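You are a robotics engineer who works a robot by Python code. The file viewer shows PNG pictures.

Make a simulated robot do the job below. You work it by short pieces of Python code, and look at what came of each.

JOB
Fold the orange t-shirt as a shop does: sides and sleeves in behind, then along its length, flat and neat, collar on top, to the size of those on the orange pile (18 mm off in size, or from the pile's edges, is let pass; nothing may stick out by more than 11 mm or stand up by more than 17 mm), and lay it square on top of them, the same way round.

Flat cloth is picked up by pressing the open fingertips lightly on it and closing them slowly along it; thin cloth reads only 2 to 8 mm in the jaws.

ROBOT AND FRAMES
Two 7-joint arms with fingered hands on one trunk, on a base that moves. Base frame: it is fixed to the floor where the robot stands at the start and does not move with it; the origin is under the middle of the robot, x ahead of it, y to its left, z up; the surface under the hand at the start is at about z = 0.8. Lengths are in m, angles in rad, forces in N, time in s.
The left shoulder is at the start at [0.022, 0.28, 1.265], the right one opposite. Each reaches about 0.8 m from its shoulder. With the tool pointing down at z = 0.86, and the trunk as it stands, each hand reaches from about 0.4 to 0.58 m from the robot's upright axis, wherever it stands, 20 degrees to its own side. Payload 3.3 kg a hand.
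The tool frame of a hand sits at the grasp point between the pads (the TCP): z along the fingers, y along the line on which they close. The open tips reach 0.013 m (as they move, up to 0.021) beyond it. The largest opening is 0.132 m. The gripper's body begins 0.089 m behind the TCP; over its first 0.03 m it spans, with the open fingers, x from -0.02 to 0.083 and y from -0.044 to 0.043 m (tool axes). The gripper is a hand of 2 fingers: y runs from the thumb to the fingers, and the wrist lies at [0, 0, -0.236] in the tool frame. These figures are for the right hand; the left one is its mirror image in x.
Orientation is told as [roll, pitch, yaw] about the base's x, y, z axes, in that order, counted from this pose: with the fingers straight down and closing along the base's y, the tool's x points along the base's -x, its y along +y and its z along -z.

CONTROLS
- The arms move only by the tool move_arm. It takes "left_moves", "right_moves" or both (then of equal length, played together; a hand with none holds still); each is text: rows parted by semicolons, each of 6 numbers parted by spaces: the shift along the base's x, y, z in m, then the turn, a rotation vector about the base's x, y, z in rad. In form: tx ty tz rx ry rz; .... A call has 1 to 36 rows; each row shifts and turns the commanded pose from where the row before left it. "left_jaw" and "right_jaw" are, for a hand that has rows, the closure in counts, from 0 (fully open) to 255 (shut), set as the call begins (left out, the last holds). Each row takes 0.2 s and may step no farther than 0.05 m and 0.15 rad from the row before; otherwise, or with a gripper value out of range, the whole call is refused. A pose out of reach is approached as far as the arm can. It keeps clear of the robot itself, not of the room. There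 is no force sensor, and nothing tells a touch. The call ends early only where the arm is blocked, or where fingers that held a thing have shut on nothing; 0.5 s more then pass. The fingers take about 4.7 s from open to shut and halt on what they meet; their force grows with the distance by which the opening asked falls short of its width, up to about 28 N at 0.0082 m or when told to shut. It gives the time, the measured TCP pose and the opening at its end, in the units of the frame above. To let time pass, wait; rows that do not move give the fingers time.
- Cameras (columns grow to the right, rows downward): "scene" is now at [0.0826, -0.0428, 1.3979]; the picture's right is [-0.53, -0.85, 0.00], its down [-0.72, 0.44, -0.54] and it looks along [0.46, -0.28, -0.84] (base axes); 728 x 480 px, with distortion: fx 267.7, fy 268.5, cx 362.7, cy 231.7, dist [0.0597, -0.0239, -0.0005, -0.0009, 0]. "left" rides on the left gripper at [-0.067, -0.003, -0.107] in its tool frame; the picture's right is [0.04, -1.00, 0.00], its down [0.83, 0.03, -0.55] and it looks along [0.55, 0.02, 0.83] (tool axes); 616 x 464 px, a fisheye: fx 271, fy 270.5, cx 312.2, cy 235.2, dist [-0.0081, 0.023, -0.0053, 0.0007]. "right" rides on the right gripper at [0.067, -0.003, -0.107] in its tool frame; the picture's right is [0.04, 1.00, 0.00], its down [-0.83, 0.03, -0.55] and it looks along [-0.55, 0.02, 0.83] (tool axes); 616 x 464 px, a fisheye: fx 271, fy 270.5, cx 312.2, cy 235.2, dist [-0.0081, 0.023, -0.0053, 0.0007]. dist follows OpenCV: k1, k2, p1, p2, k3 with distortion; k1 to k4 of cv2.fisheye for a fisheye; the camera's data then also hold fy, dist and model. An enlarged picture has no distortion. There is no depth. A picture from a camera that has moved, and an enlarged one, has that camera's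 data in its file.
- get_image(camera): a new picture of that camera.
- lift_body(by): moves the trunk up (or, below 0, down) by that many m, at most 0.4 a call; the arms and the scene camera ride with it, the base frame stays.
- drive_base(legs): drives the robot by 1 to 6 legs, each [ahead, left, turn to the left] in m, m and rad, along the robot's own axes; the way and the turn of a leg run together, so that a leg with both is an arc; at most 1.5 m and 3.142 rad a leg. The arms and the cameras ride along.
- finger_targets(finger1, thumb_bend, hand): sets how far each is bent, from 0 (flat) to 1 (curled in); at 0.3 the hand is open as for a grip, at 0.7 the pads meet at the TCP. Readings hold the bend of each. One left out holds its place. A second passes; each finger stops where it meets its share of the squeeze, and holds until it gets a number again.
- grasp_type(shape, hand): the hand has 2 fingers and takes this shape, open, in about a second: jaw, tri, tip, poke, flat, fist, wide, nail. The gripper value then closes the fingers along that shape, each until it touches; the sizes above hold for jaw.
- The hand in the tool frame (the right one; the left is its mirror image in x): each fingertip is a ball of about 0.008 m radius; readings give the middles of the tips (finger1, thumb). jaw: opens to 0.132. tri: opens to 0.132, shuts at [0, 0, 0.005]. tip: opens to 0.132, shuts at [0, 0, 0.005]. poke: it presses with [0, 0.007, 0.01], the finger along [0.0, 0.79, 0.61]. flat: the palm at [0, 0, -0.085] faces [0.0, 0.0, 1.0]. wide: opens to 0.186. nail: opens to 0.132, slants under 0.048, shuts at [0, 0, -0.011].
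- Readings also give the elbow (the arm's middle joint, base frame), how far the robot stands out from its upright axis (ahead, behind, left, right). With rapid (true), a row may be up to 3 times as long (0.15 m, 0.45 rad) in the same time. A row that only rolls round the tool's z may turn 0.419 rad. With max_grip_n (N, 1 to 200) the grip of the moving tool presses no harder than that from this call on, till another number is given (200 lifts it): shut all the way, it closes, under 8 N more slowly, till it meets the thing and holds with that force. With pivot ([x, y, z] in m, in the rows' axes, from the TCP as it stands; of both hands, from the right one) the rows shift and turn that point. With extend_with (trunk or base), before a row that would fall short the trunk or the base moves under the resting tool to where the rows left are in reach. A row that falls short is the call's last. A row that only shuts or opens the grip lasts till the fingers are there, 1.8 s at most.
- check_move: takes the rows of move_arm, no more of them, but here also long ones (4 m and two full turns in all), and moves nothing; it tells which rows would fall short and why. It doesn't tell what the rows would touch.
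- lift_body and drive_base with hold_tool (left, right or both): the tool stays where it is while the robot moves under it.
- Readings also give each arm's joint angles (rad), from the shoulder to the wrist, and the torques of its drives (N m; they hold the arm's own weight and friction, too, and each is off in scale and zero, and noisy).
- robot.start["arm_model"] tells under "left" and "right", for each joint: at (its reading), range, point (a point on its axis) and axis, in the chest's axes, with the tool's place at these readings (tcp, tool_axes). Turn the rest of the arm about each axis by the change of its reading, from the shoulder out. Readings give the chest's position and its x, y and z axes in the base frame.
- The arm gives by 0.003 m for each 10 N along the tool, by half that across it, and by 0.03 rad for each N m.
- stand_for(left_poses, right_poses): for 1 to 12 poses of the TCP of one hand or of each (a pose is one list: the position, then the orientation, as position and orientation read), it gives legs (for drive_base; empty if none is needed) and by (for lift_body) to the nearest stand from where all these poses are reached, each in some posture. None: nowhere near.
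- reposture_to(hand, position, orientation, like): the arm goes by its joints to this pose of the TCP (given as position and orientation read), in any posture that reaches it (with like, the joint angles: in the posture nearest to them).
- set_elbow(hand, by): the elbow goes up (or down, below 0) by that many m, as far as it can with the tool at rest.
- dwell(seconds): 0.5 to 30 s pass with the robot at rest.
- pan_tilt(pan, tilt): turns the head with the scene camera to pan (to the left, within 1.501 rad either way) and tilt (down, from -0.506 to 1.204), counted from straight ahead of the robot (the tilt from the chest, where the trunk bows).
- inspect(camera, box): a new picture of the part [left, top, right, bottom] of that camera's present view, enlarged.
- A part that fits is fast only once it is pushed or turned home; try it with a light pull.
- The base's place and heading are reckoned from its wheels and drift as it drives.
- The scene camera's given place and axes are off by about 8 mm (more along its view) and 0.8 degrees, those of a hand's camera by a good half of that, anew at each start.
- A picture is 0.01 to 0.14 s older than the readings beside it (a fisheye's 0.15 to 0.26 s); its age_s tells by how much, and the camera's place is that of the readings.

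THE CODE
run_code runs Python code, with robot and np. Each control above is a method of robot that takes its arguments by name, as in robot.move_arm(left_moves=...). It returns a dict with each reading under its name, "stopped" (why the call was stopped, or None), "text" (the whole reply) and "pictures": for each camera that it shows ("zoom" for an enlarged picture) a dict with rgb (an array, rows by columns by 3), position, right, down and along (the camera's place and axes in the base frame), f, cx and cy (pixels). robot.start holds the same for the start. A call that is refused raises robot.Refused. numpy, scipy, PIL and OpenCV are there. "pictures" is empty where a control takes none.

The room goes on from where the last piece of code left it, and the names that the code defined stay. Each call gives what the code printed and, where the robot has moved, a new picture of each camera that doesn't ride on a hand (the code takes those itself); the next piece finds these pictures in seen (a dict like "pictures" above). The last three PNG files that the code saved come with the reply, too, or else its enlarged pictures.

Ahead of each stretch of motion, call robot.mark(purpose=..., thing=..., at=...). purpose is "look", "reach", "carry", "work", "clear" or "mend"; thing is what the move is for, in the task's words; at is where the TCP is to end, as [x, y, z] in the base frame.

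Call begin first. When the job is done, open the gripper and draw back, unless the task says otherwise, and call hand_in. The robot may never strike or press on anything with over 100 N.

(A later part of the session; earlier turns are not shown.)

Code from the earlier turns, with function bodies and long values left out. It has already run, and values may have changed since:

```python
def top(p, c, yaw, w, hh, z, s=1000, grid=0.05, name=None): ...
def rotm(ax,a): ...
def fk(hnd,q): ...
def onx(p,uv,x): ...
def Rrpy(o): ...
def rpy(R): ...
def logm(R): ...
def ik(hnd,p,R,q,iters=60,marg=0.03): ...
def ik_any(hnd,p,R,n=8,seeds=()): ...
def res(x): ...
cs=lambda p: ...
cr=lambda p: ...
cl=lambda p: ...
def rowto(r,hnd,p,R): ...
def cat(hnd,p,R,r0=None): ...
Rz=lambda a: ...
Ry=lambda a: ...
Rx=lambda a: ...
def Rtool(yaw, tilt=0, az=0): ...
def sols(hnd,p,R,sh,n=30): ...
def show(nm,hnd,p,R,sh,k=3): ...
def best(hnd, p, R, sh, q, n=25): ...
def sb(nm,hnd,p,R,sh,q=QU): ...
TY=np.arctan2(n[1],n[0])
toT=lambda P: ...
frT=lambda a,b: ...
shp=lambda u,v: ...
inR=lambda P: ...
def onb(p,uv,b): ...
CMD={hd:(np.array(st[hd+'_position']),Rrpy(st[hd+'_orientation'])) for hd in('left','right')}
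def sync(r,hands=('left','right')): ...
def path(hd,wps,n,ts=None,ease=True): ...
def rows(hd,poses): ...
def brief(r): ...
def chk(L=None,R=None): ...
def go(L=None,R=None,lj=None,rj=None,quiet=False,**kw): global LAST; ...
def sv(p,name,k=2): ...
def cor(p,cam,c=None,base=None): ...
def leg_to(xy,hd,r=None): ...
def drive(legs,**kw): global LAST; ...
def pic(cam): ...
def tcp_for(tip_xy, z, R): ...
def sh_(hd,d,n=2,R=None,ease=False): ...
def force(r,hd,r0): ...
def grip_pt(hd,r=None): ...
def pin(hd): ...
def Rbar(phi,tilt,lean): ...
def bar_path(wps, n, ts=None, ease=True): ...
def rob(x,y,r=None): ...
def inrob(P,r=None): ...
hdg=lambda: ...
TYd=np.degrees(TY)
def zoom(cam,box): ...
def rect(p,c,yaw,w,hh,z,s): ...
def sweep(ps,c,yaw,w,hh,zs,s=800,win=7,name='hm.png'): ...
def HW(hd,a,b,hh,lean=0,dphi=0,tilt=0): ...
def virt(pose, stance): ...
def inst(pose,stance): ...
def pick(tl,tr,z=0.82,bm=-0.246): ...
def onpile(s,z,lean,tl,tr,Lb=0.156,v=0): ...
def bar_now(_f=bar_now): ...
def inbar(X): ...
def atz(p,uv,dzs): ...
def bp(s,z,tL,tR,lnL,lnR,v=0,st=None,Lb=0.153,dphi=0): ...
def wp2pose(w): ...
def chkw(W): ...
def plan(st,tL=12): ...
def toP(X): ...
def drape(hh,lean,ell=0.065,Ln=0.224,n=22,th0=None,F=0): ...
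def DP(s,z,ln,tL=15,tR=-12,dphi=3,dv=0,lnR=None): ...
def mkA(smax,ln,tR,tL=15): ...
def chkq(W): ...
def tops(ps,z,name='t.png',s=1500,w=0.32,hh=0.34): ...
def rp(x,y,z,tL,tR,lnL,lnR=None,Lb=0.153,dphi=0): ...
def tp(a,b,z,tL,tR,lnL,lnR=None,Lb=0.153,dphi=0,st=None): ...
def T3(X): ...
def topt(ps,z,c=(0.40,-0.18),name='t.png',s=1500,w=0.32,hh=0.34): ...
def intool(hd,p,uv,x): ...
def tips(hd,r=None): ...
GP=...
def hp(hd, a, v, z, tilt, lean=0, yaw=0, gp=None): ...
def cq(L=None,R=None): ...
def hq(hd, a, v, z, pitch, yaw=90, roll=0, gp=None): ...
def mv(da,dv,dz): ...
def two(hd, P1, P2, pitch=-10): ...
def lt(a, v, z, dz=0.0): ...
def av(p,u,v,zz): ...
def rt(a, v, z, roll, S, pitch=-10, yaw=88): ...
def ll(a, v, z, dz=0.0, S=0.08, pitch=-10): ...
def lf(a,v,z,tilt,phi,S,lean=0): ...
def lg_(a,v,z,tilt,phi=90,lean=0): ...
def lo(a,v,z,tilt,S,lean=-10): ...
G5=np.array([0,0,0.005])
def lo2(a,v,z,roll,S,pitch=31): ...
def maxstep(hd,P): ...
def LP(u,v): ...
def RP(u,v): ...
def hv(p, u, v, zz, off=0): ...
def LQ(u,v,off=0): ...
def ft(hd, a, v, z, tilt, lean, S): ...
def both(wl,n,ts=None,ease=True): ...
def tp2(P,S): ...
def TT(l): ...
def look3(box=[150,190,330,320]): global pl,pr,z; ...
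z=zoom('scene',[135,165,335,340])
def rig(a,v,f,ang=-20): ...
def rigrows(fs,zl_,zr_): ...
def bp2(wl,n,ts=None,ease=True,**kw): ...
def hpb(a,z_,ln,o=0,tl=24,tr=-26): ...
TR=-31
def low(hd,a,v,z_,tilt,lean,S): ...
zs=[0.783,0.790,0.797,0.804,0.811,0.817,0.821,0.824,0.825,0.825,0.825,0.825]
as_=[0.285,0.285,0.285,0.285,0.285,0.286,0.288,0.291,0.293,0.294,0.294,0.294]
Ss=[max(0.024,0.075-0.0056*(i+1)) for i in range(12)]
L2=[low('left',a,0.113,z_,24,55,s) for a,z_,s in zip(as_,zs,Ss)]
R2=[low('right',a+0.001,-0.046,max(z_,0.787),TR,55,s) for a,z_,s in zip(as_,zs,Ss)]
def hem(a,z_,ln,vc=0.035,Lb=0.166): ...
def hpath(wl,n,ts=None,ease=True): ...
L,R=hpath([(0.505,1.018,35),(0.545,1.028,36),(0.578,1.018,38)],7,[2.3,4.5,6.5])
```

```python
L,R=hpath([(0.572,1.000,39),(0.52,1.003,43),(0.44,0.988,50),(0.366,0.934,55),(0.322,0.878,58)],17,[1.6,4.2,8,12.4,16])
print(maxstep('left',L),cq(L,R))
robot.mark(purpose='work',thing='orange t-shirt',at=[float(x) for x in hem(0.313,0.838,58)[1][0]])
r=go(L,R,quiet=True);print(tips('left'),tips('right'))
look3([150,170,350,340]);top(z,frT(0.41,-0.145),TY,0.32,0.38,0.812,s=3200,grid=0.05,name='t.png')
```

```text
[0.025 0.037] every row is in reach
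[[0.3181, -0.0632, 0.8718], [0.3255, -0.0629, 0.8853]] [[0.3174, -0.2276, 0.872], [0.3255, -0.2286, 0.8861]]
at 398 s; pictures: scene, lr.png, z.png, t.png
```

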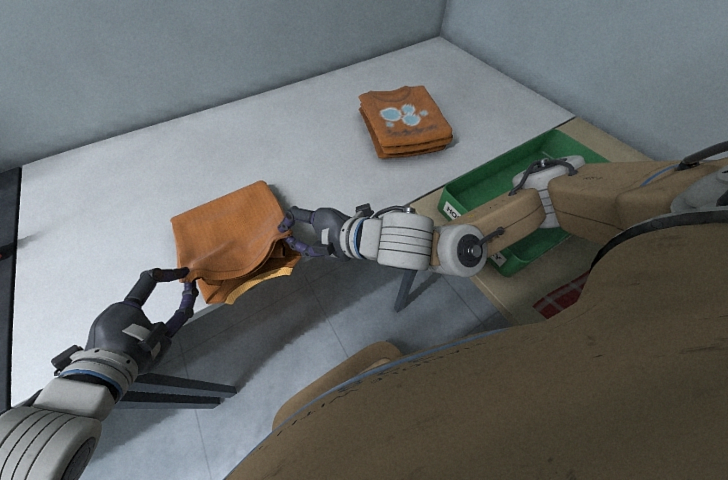

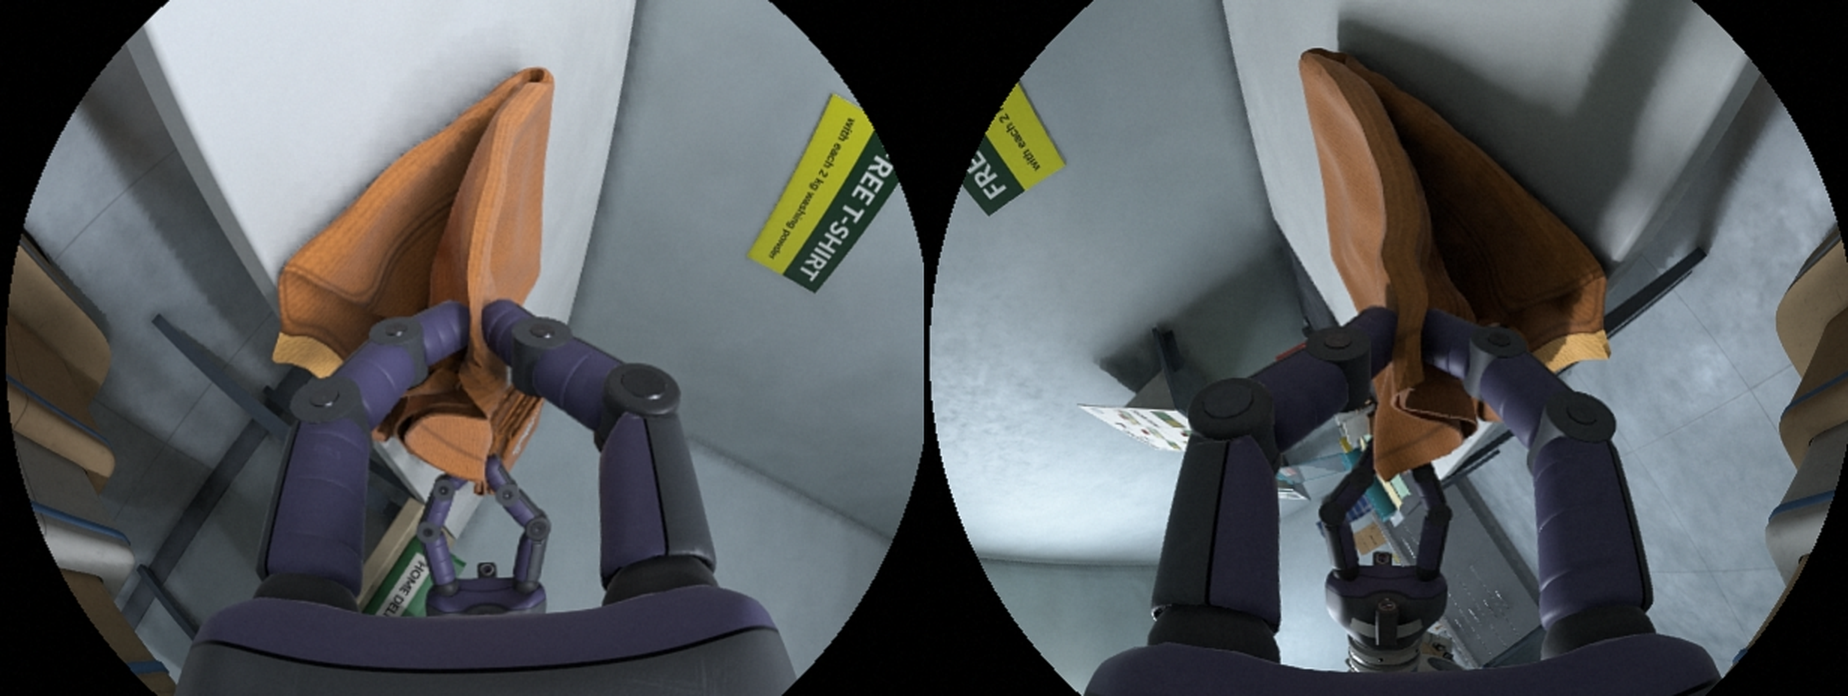

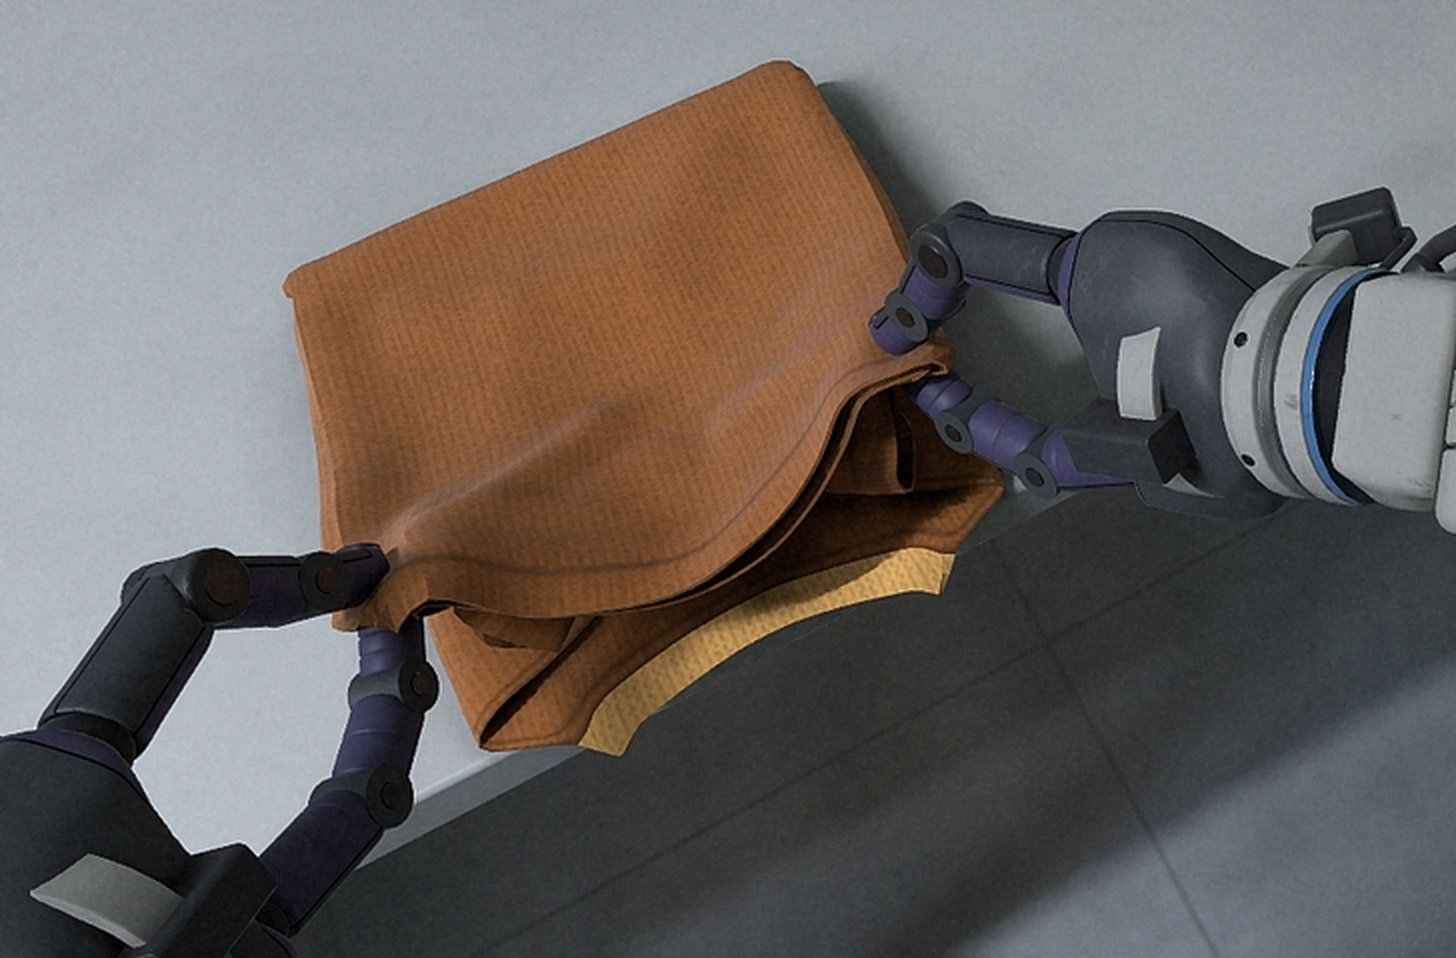

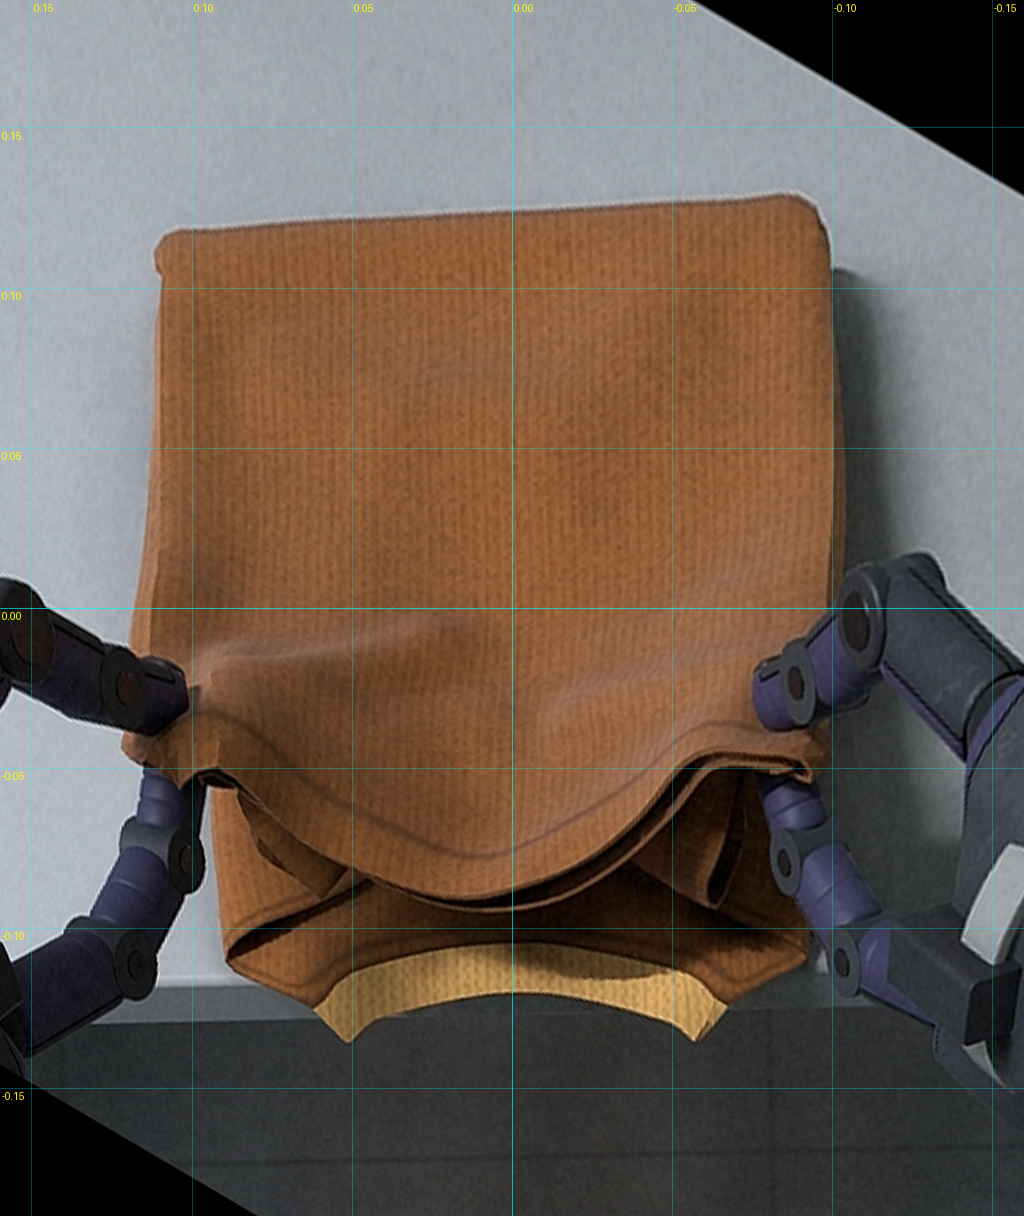

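```python
zl=zoom('left',[210,170,390,350]);sv(zl,'zl.png',2)
zr=zoom('right',[260,170,440,350]);sv(zr,'zr.png',2)
z2=zoom('scene',[180,225,310,315]);sv(z2,'z.png',2)
```

```text
at 398 s; pictures: zl.png, zr.png, z.png
```

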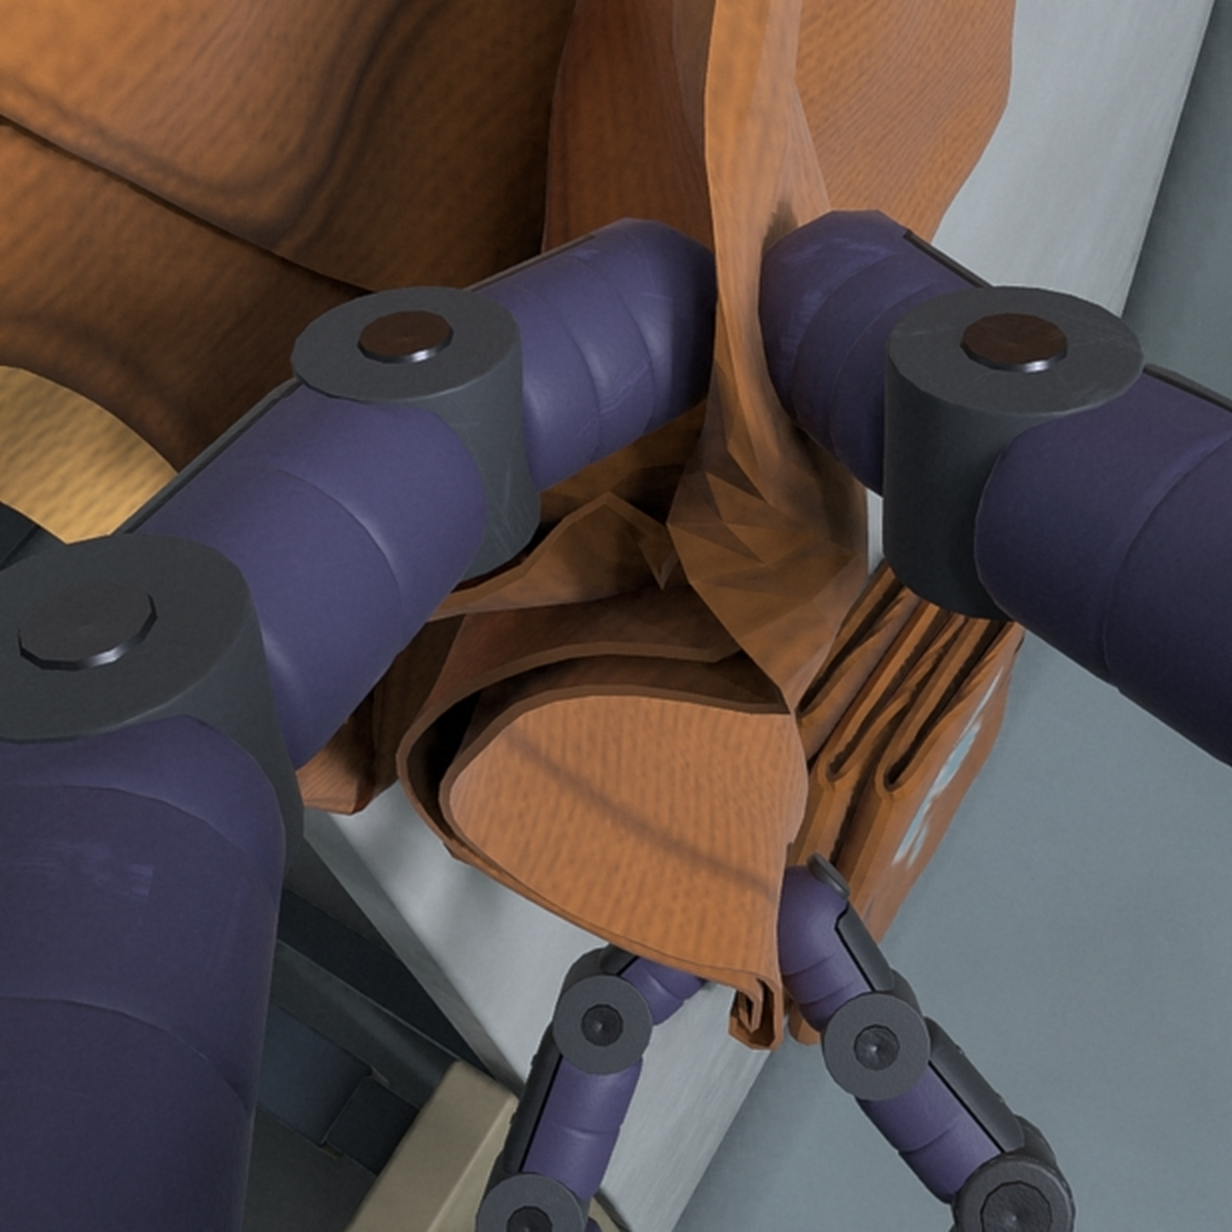

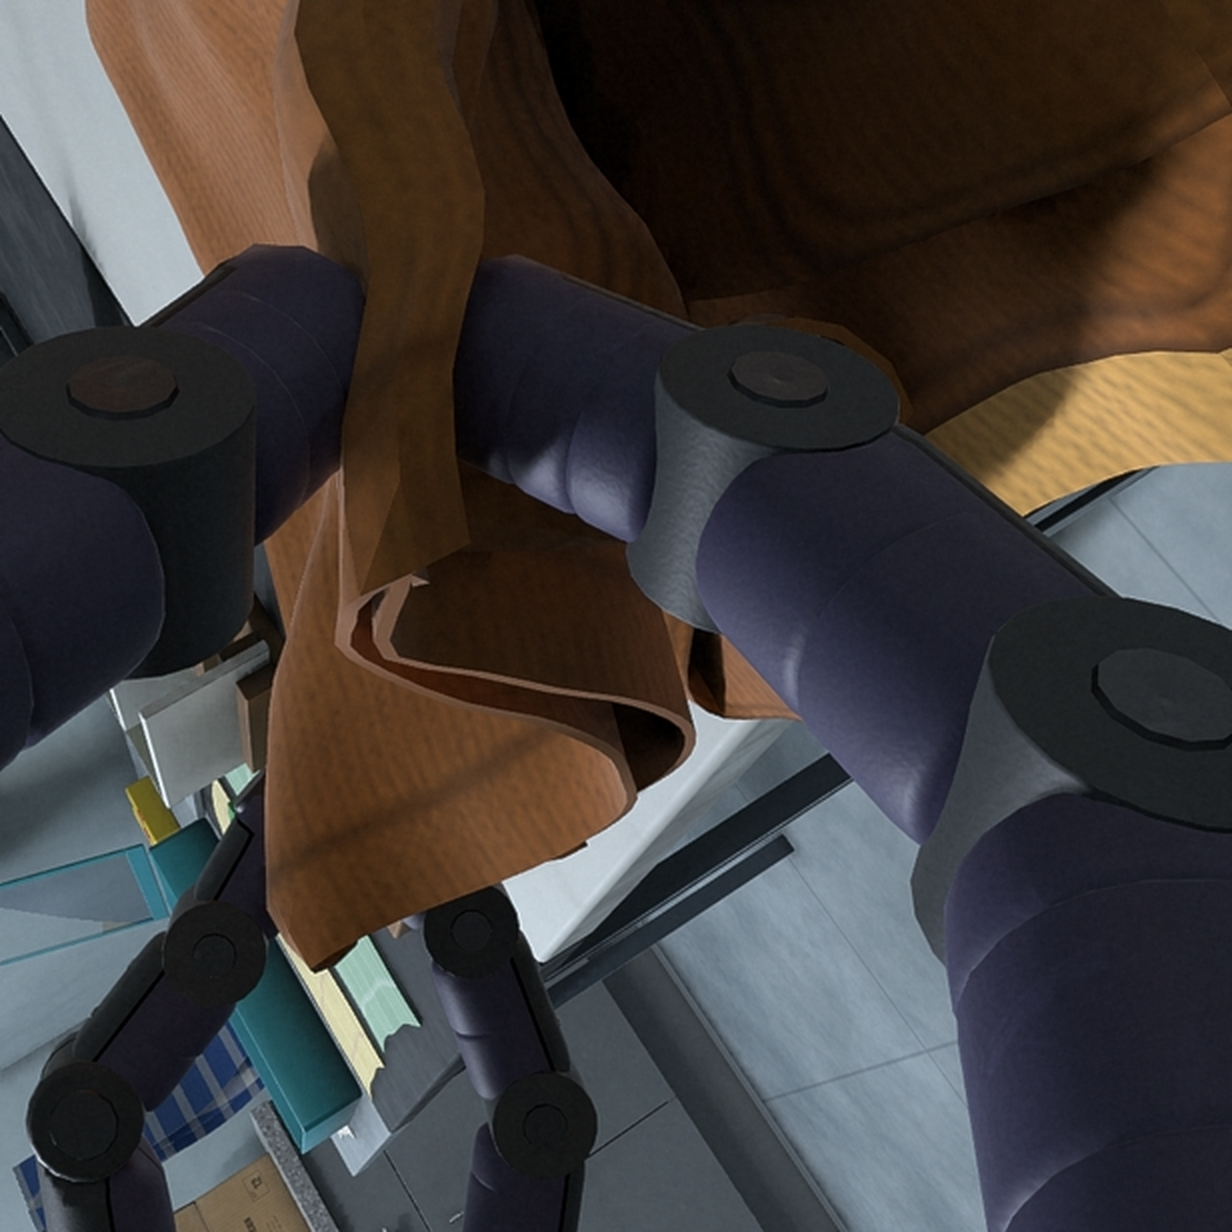

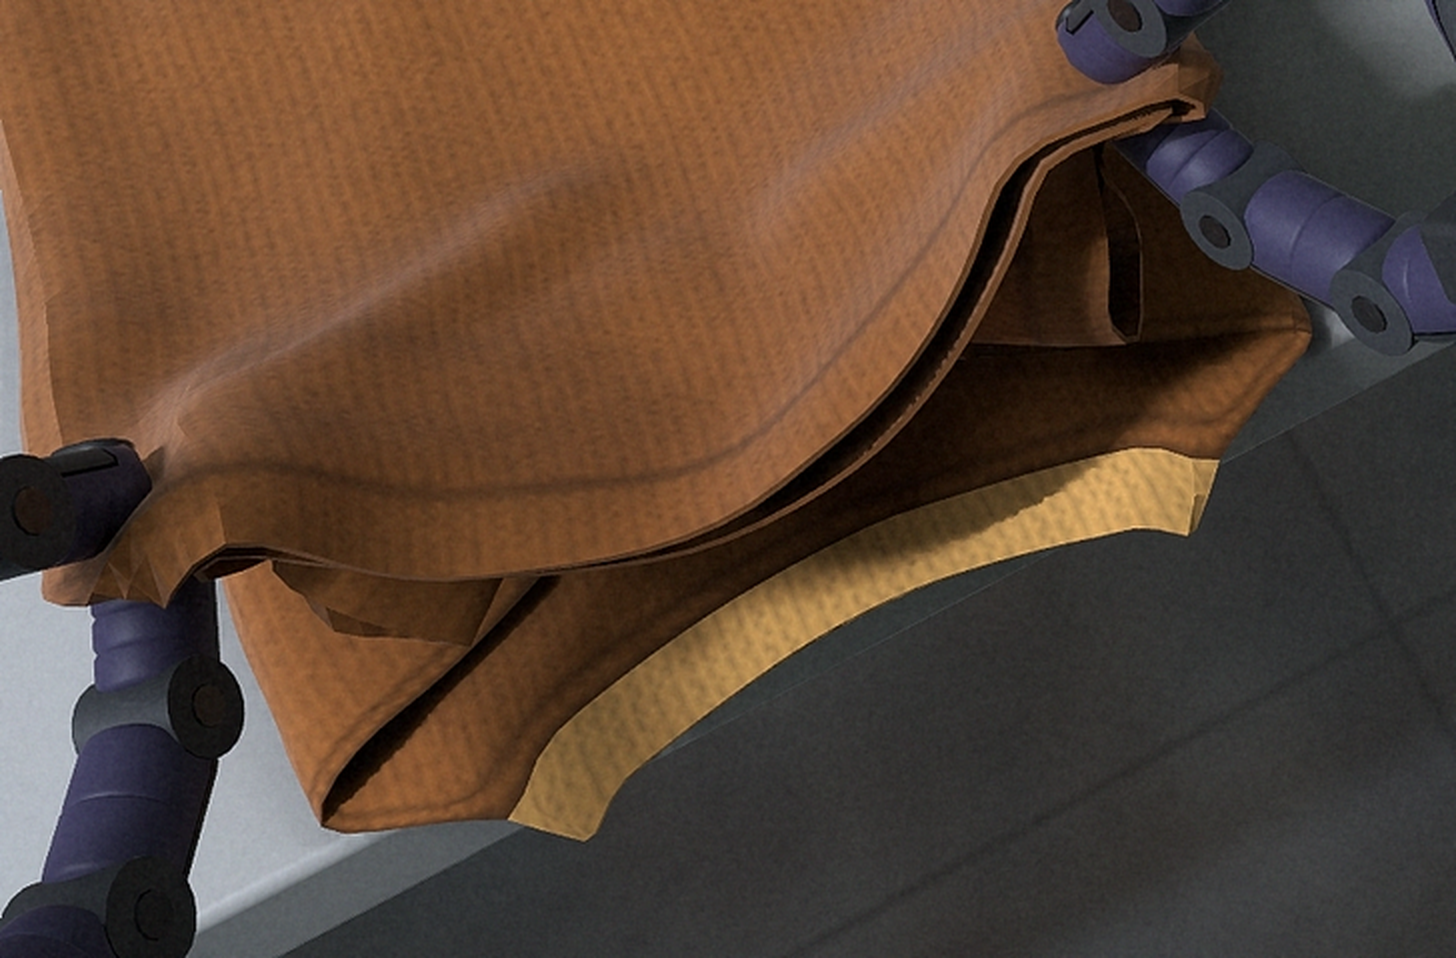

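```python
L=path('left',[hp('left',0.318,0.1135,0.868,24,58),hp('left',0.315,0.114,0.852,24,58),hp('left',0.314,0.1225,0.835,24,58)],9,[2.5,5,9])
R=path('right',[hp('right',0.317,-0.037,0.869,TR,58),hp('right',0.314,-0.038,0.856,TR,58),hp('right',0.312,-0.053,0.835,TR,58)],9,[2.5,4.5,9])
print(cq(L,R))
r=go(L,R,quiet=True);print(tips('left'),tips('right'))
look3([165,215,325,325]);z1=zoom('scene',[150,170,350,340]);top(z1,frT(0.41,-0.145),TY,0.32,0.38,0.815,s=3200,grid=0.05,name='t.png')
```

```text
every row is in reach
[[0.3101, -0.0588, 0.8289], [0.3175, -0.0585, 0.8424]] [[0.307, -0.2326, 0.829], [0.3151, -0.2336, 0.8431]]
at 400 s; pictures: scene, lr.png, z.png, t.png
```

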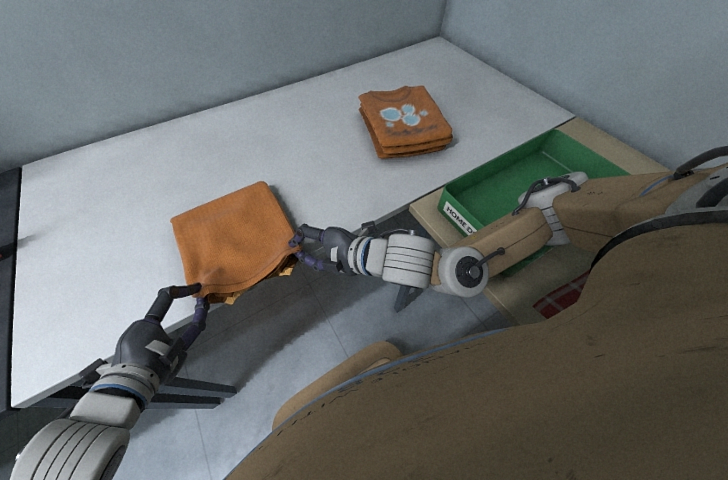

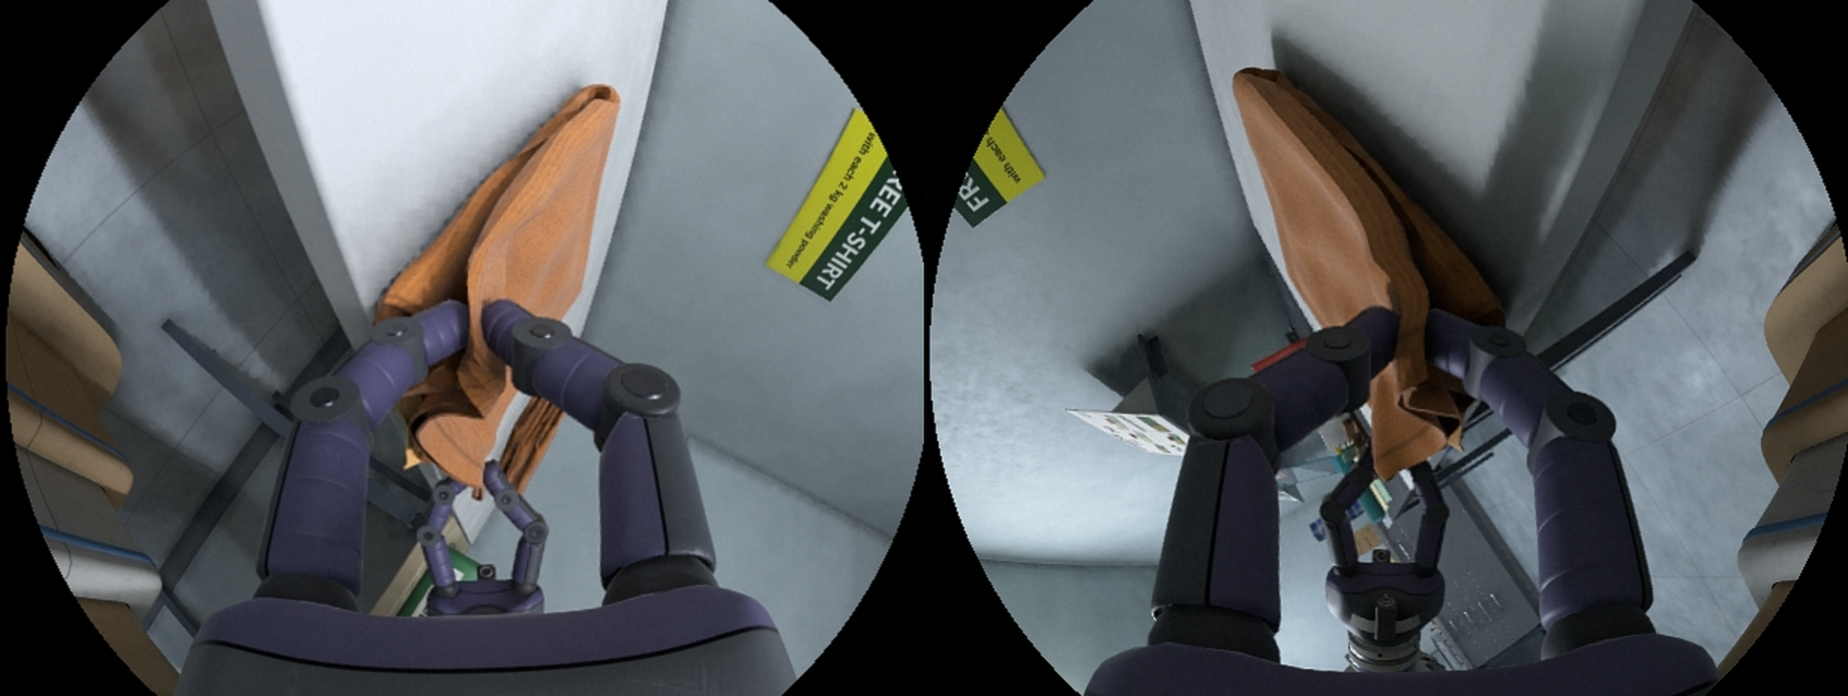

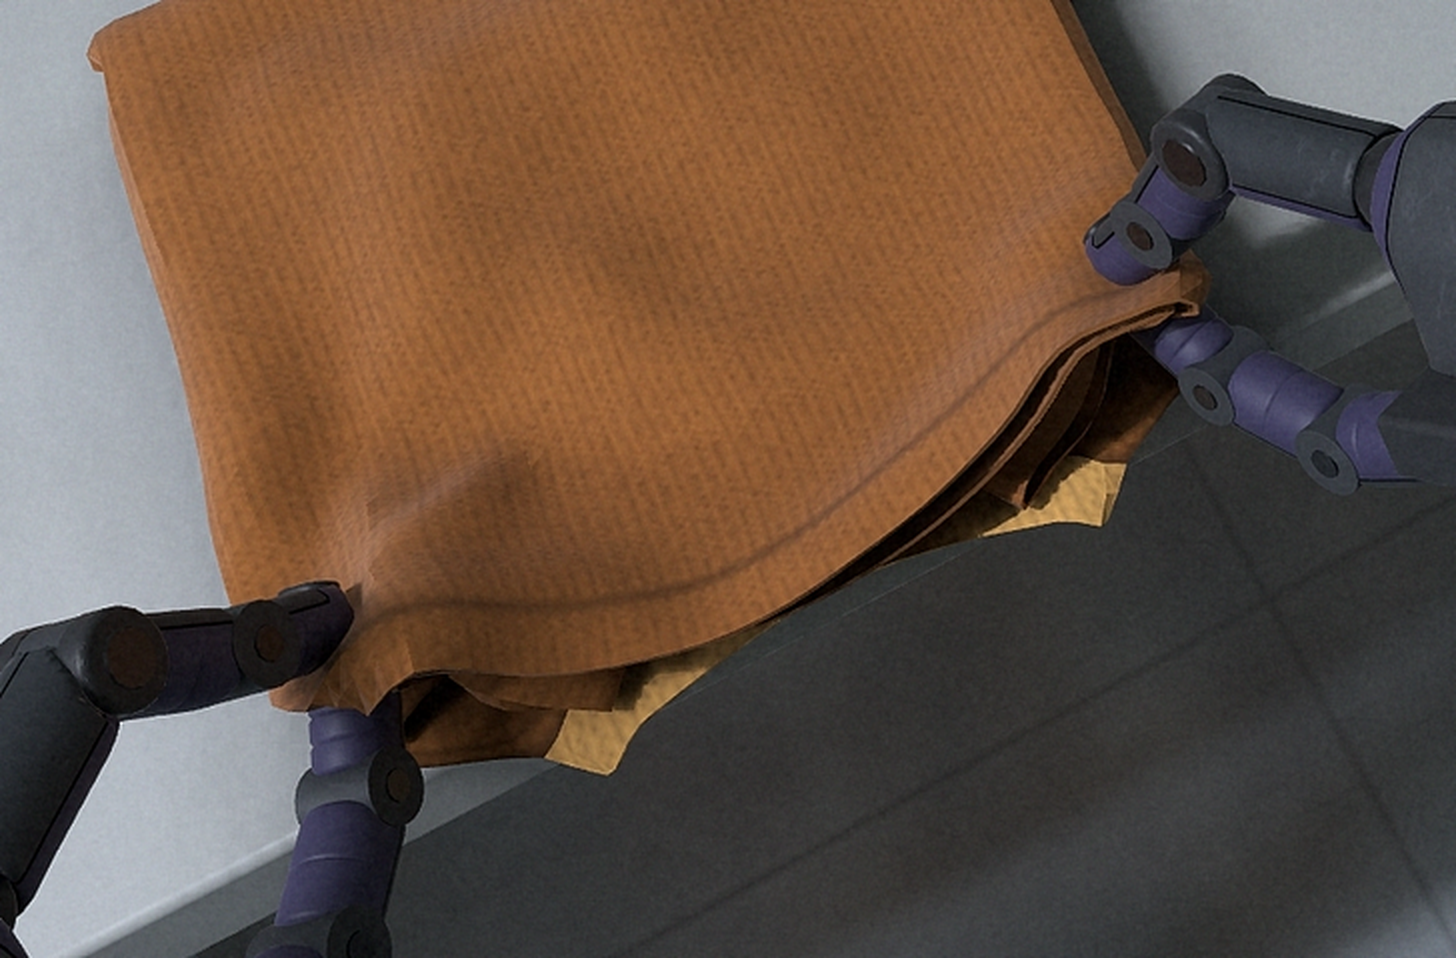

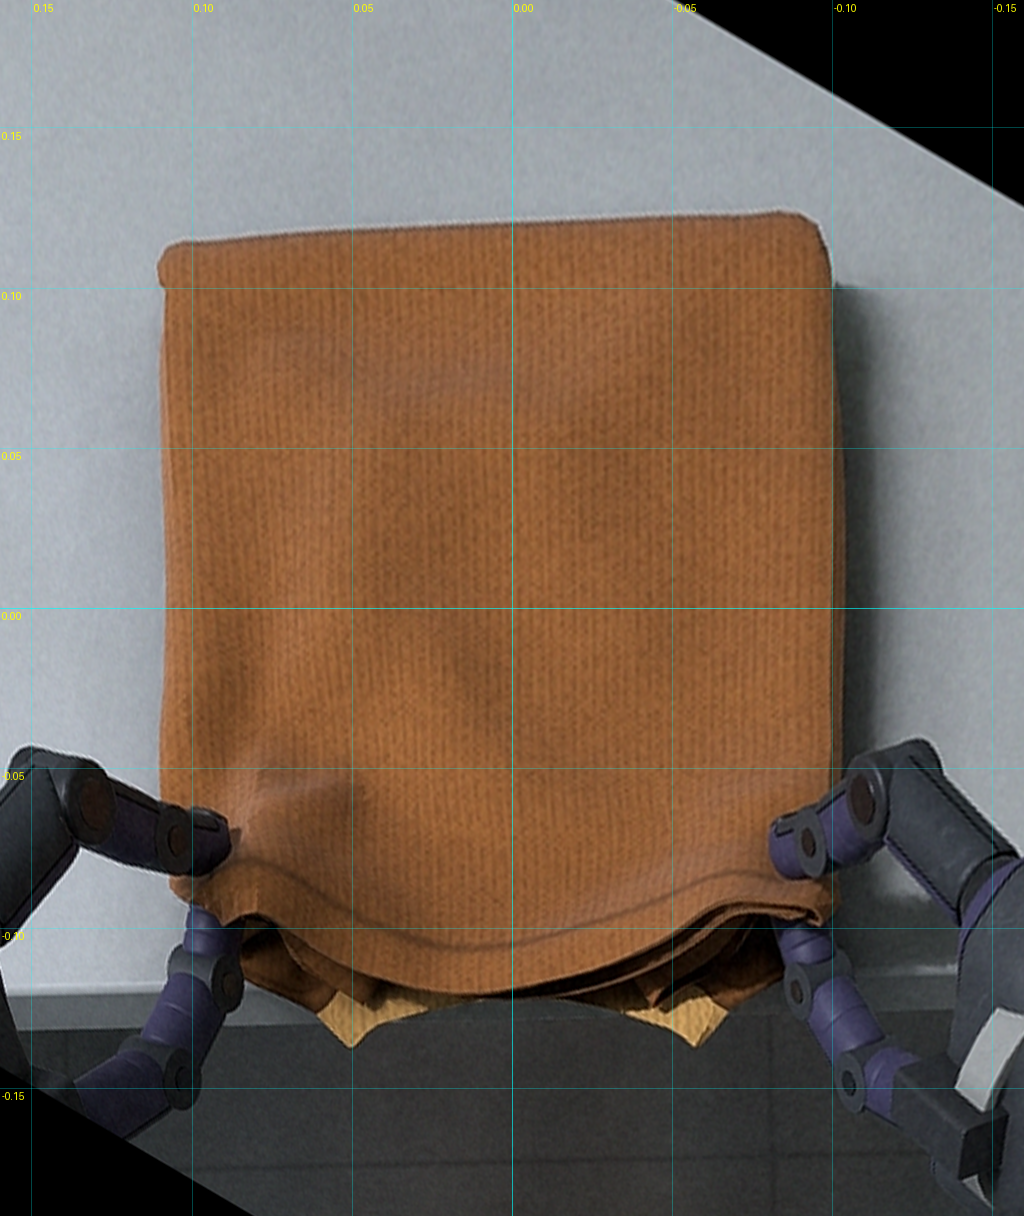

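```python
GP['left']=G5.copy();GP['right']=G5.copy()
def sh(hd,da,dv,dz):
    p,R_=CMD[hd];return (p+np.r_[frT(da,dv)-frT(0,0),dz],R_)
L=[sh('left',0,0,0.001),sh('left',0.001,0,0.004),sh('left',0.002,0.001,0.006),sh('left',0.002,0.002,0.007),sh('left',-0.001,0.009,0.007),sh('left',-0.006,0.019,0.007),sh('left',-0.009,0.029,0.008),sh('left',-0.009,0.036,0.010)]
R=[sh('right',0,0,0.001),sh('right',0.001,0,0.004),sh('right',0.002,-0.001,0.006),sh('right',0.002,-0.002,0.007),sh('right',-0.001,-0.009,0.007),sh('right',-0.005,-0.019,0.007),sh('right',-0.007,-0.029,0.008),sh('right',-0.007,-0.036,0.010)]
print(cq(L,R))
robot.mark(purpose='clear',thing='orange t-shirt',at=[float(x) for x in R[-1][0]])
r=go(L,R,210,210,quiet=True);print(tips('left'),tips('right'))
look3([165,215,325,325]);z1=zoom('scene',[150,170,350,340]);top(z1,frT(0.41,-0.145),TY,0.32,0.38,0.815,s=3200,grid=0.05,name='t.png')
```

```text
every row is in reach
[[0.2927, -0.022, 0.8287], [0.3144, -0.0226, 0.8639]] [[0.2951, -0.2697, 0.8305], [0.3157, -0.2693, 0.8652]]
at 402 s; pictures: scene, lr.png, z.png, t.png
```

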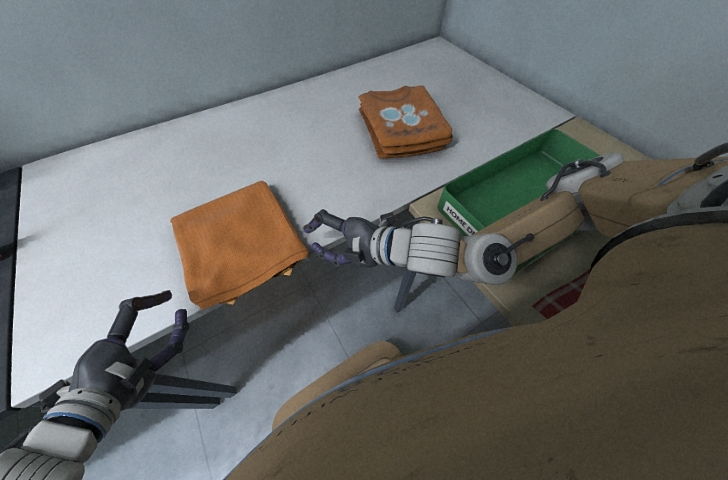

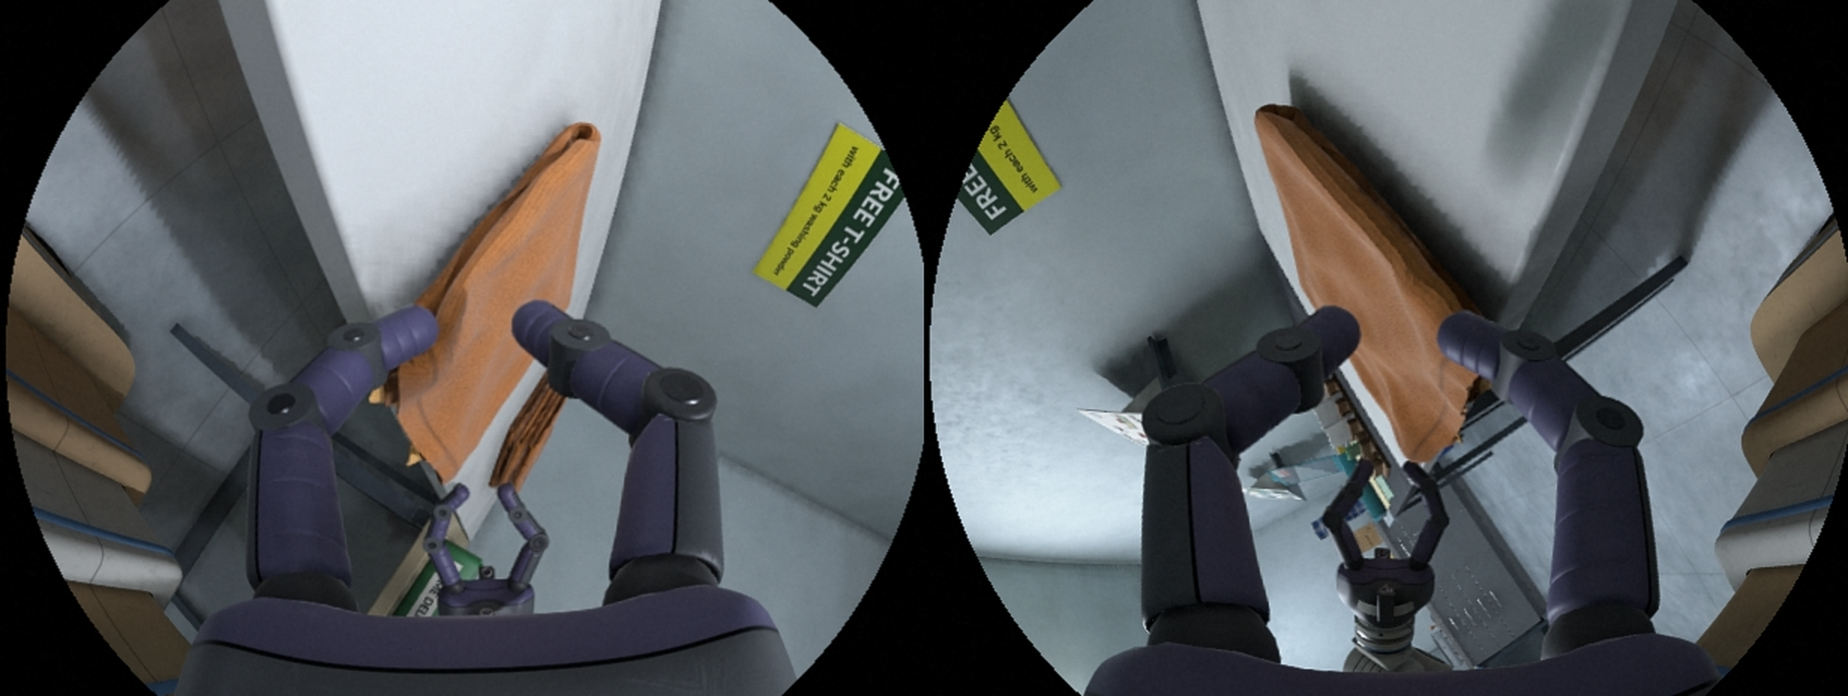

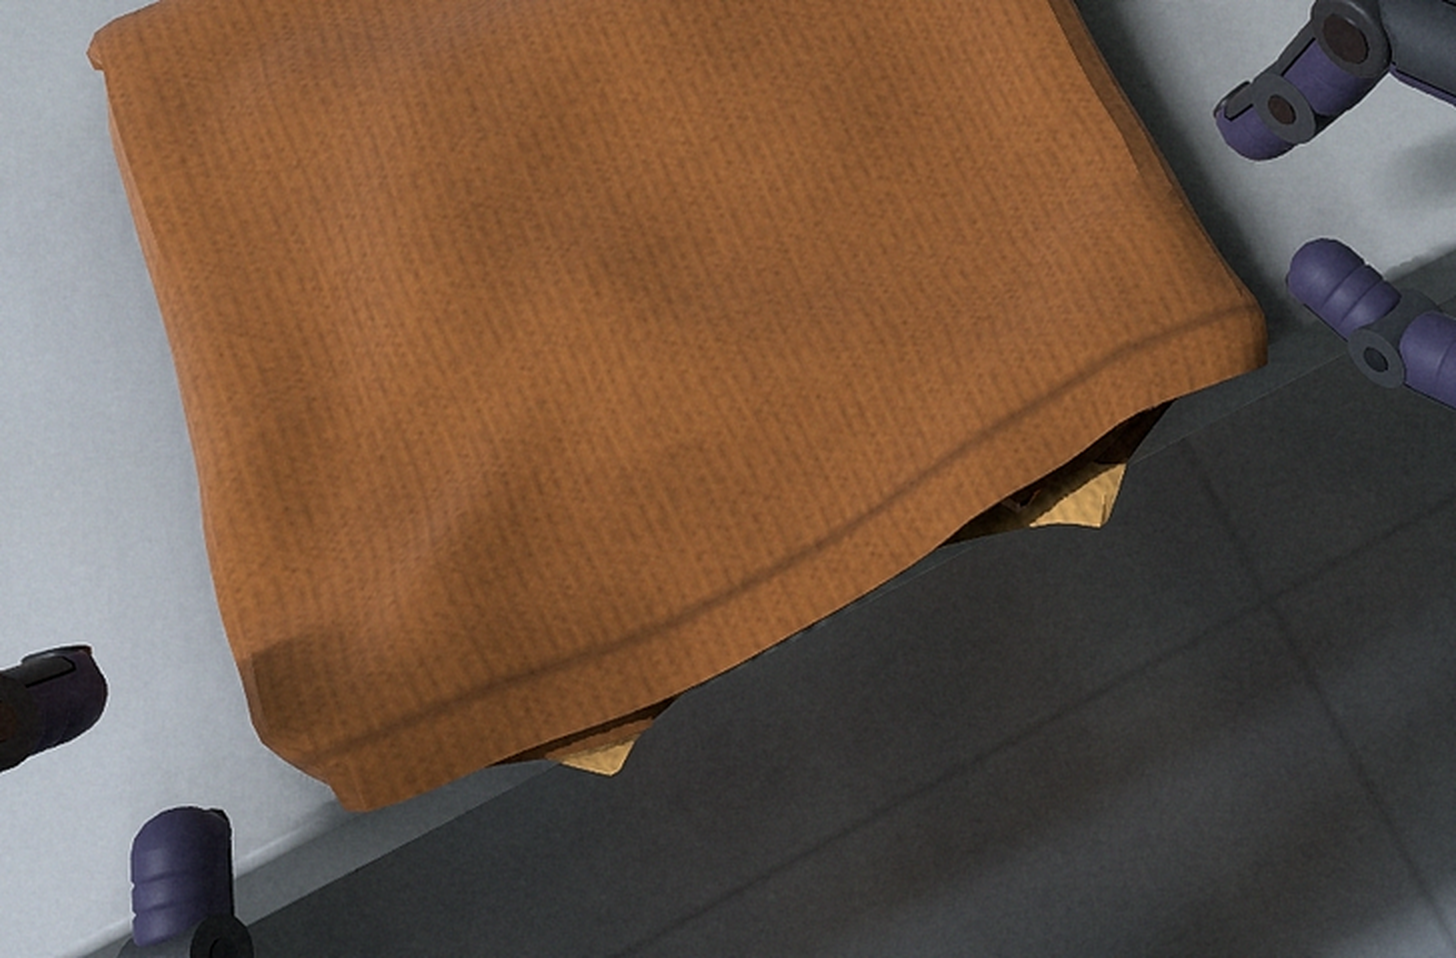

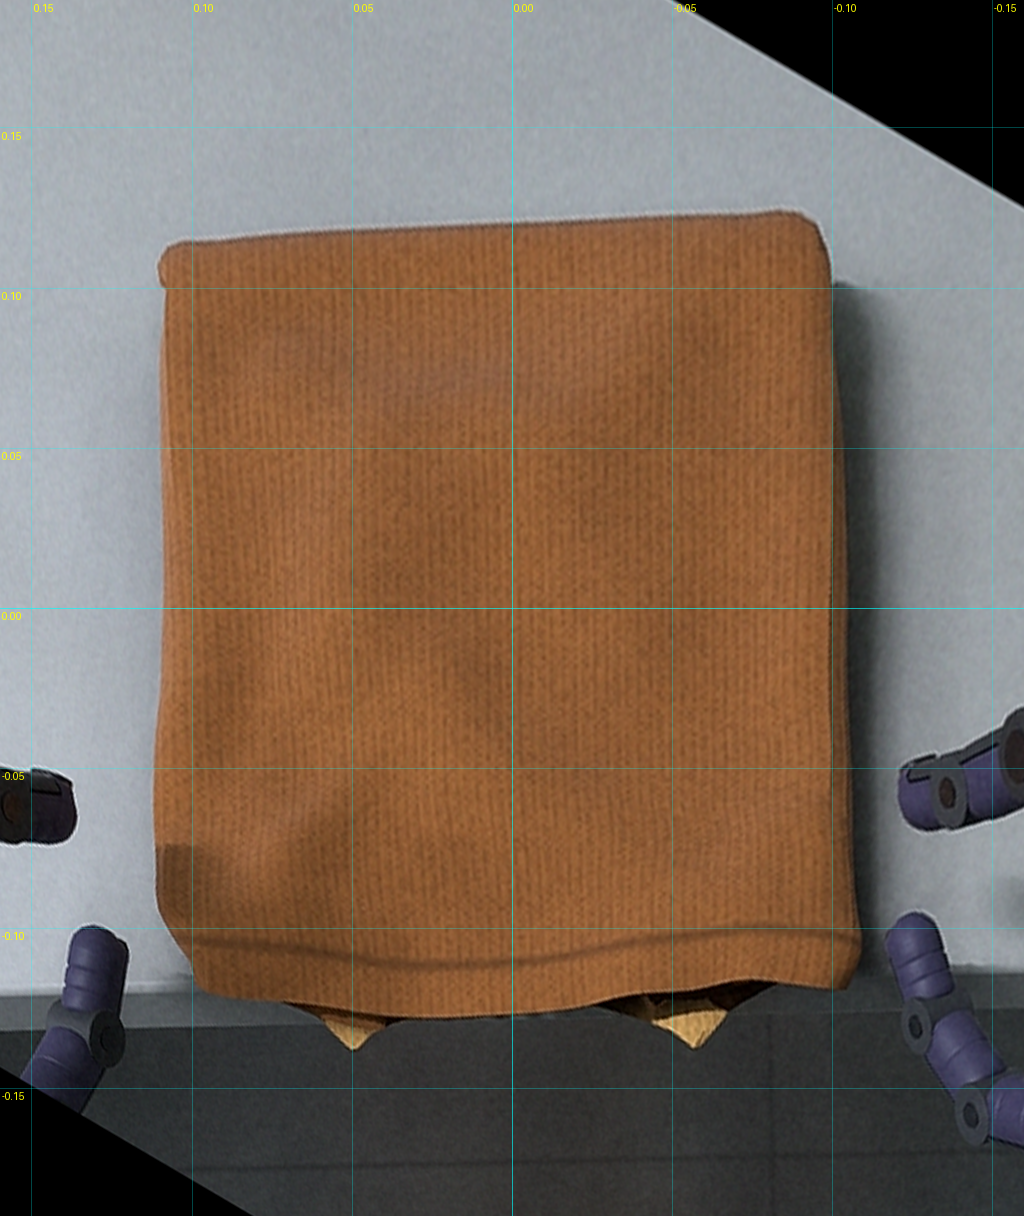

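```python
zl=zoom('left',[230,60,430,330]);sv(zl,'zl.png',2)
zr=zoom('right',[200,50,400,320]);sv(zr,'zr.png',2)
z1=zoom('scene',[160,170,320,320]);sv(z1,'z.png',2)
print(z1['position'],T3(np.array(z1['position'])))
```

```text
[-0.0647 -0.2093  1.2889] [ 0.023  -0.2178  1.2889]
at 402 s; pictures: zl.png, zr.png, z.png
```

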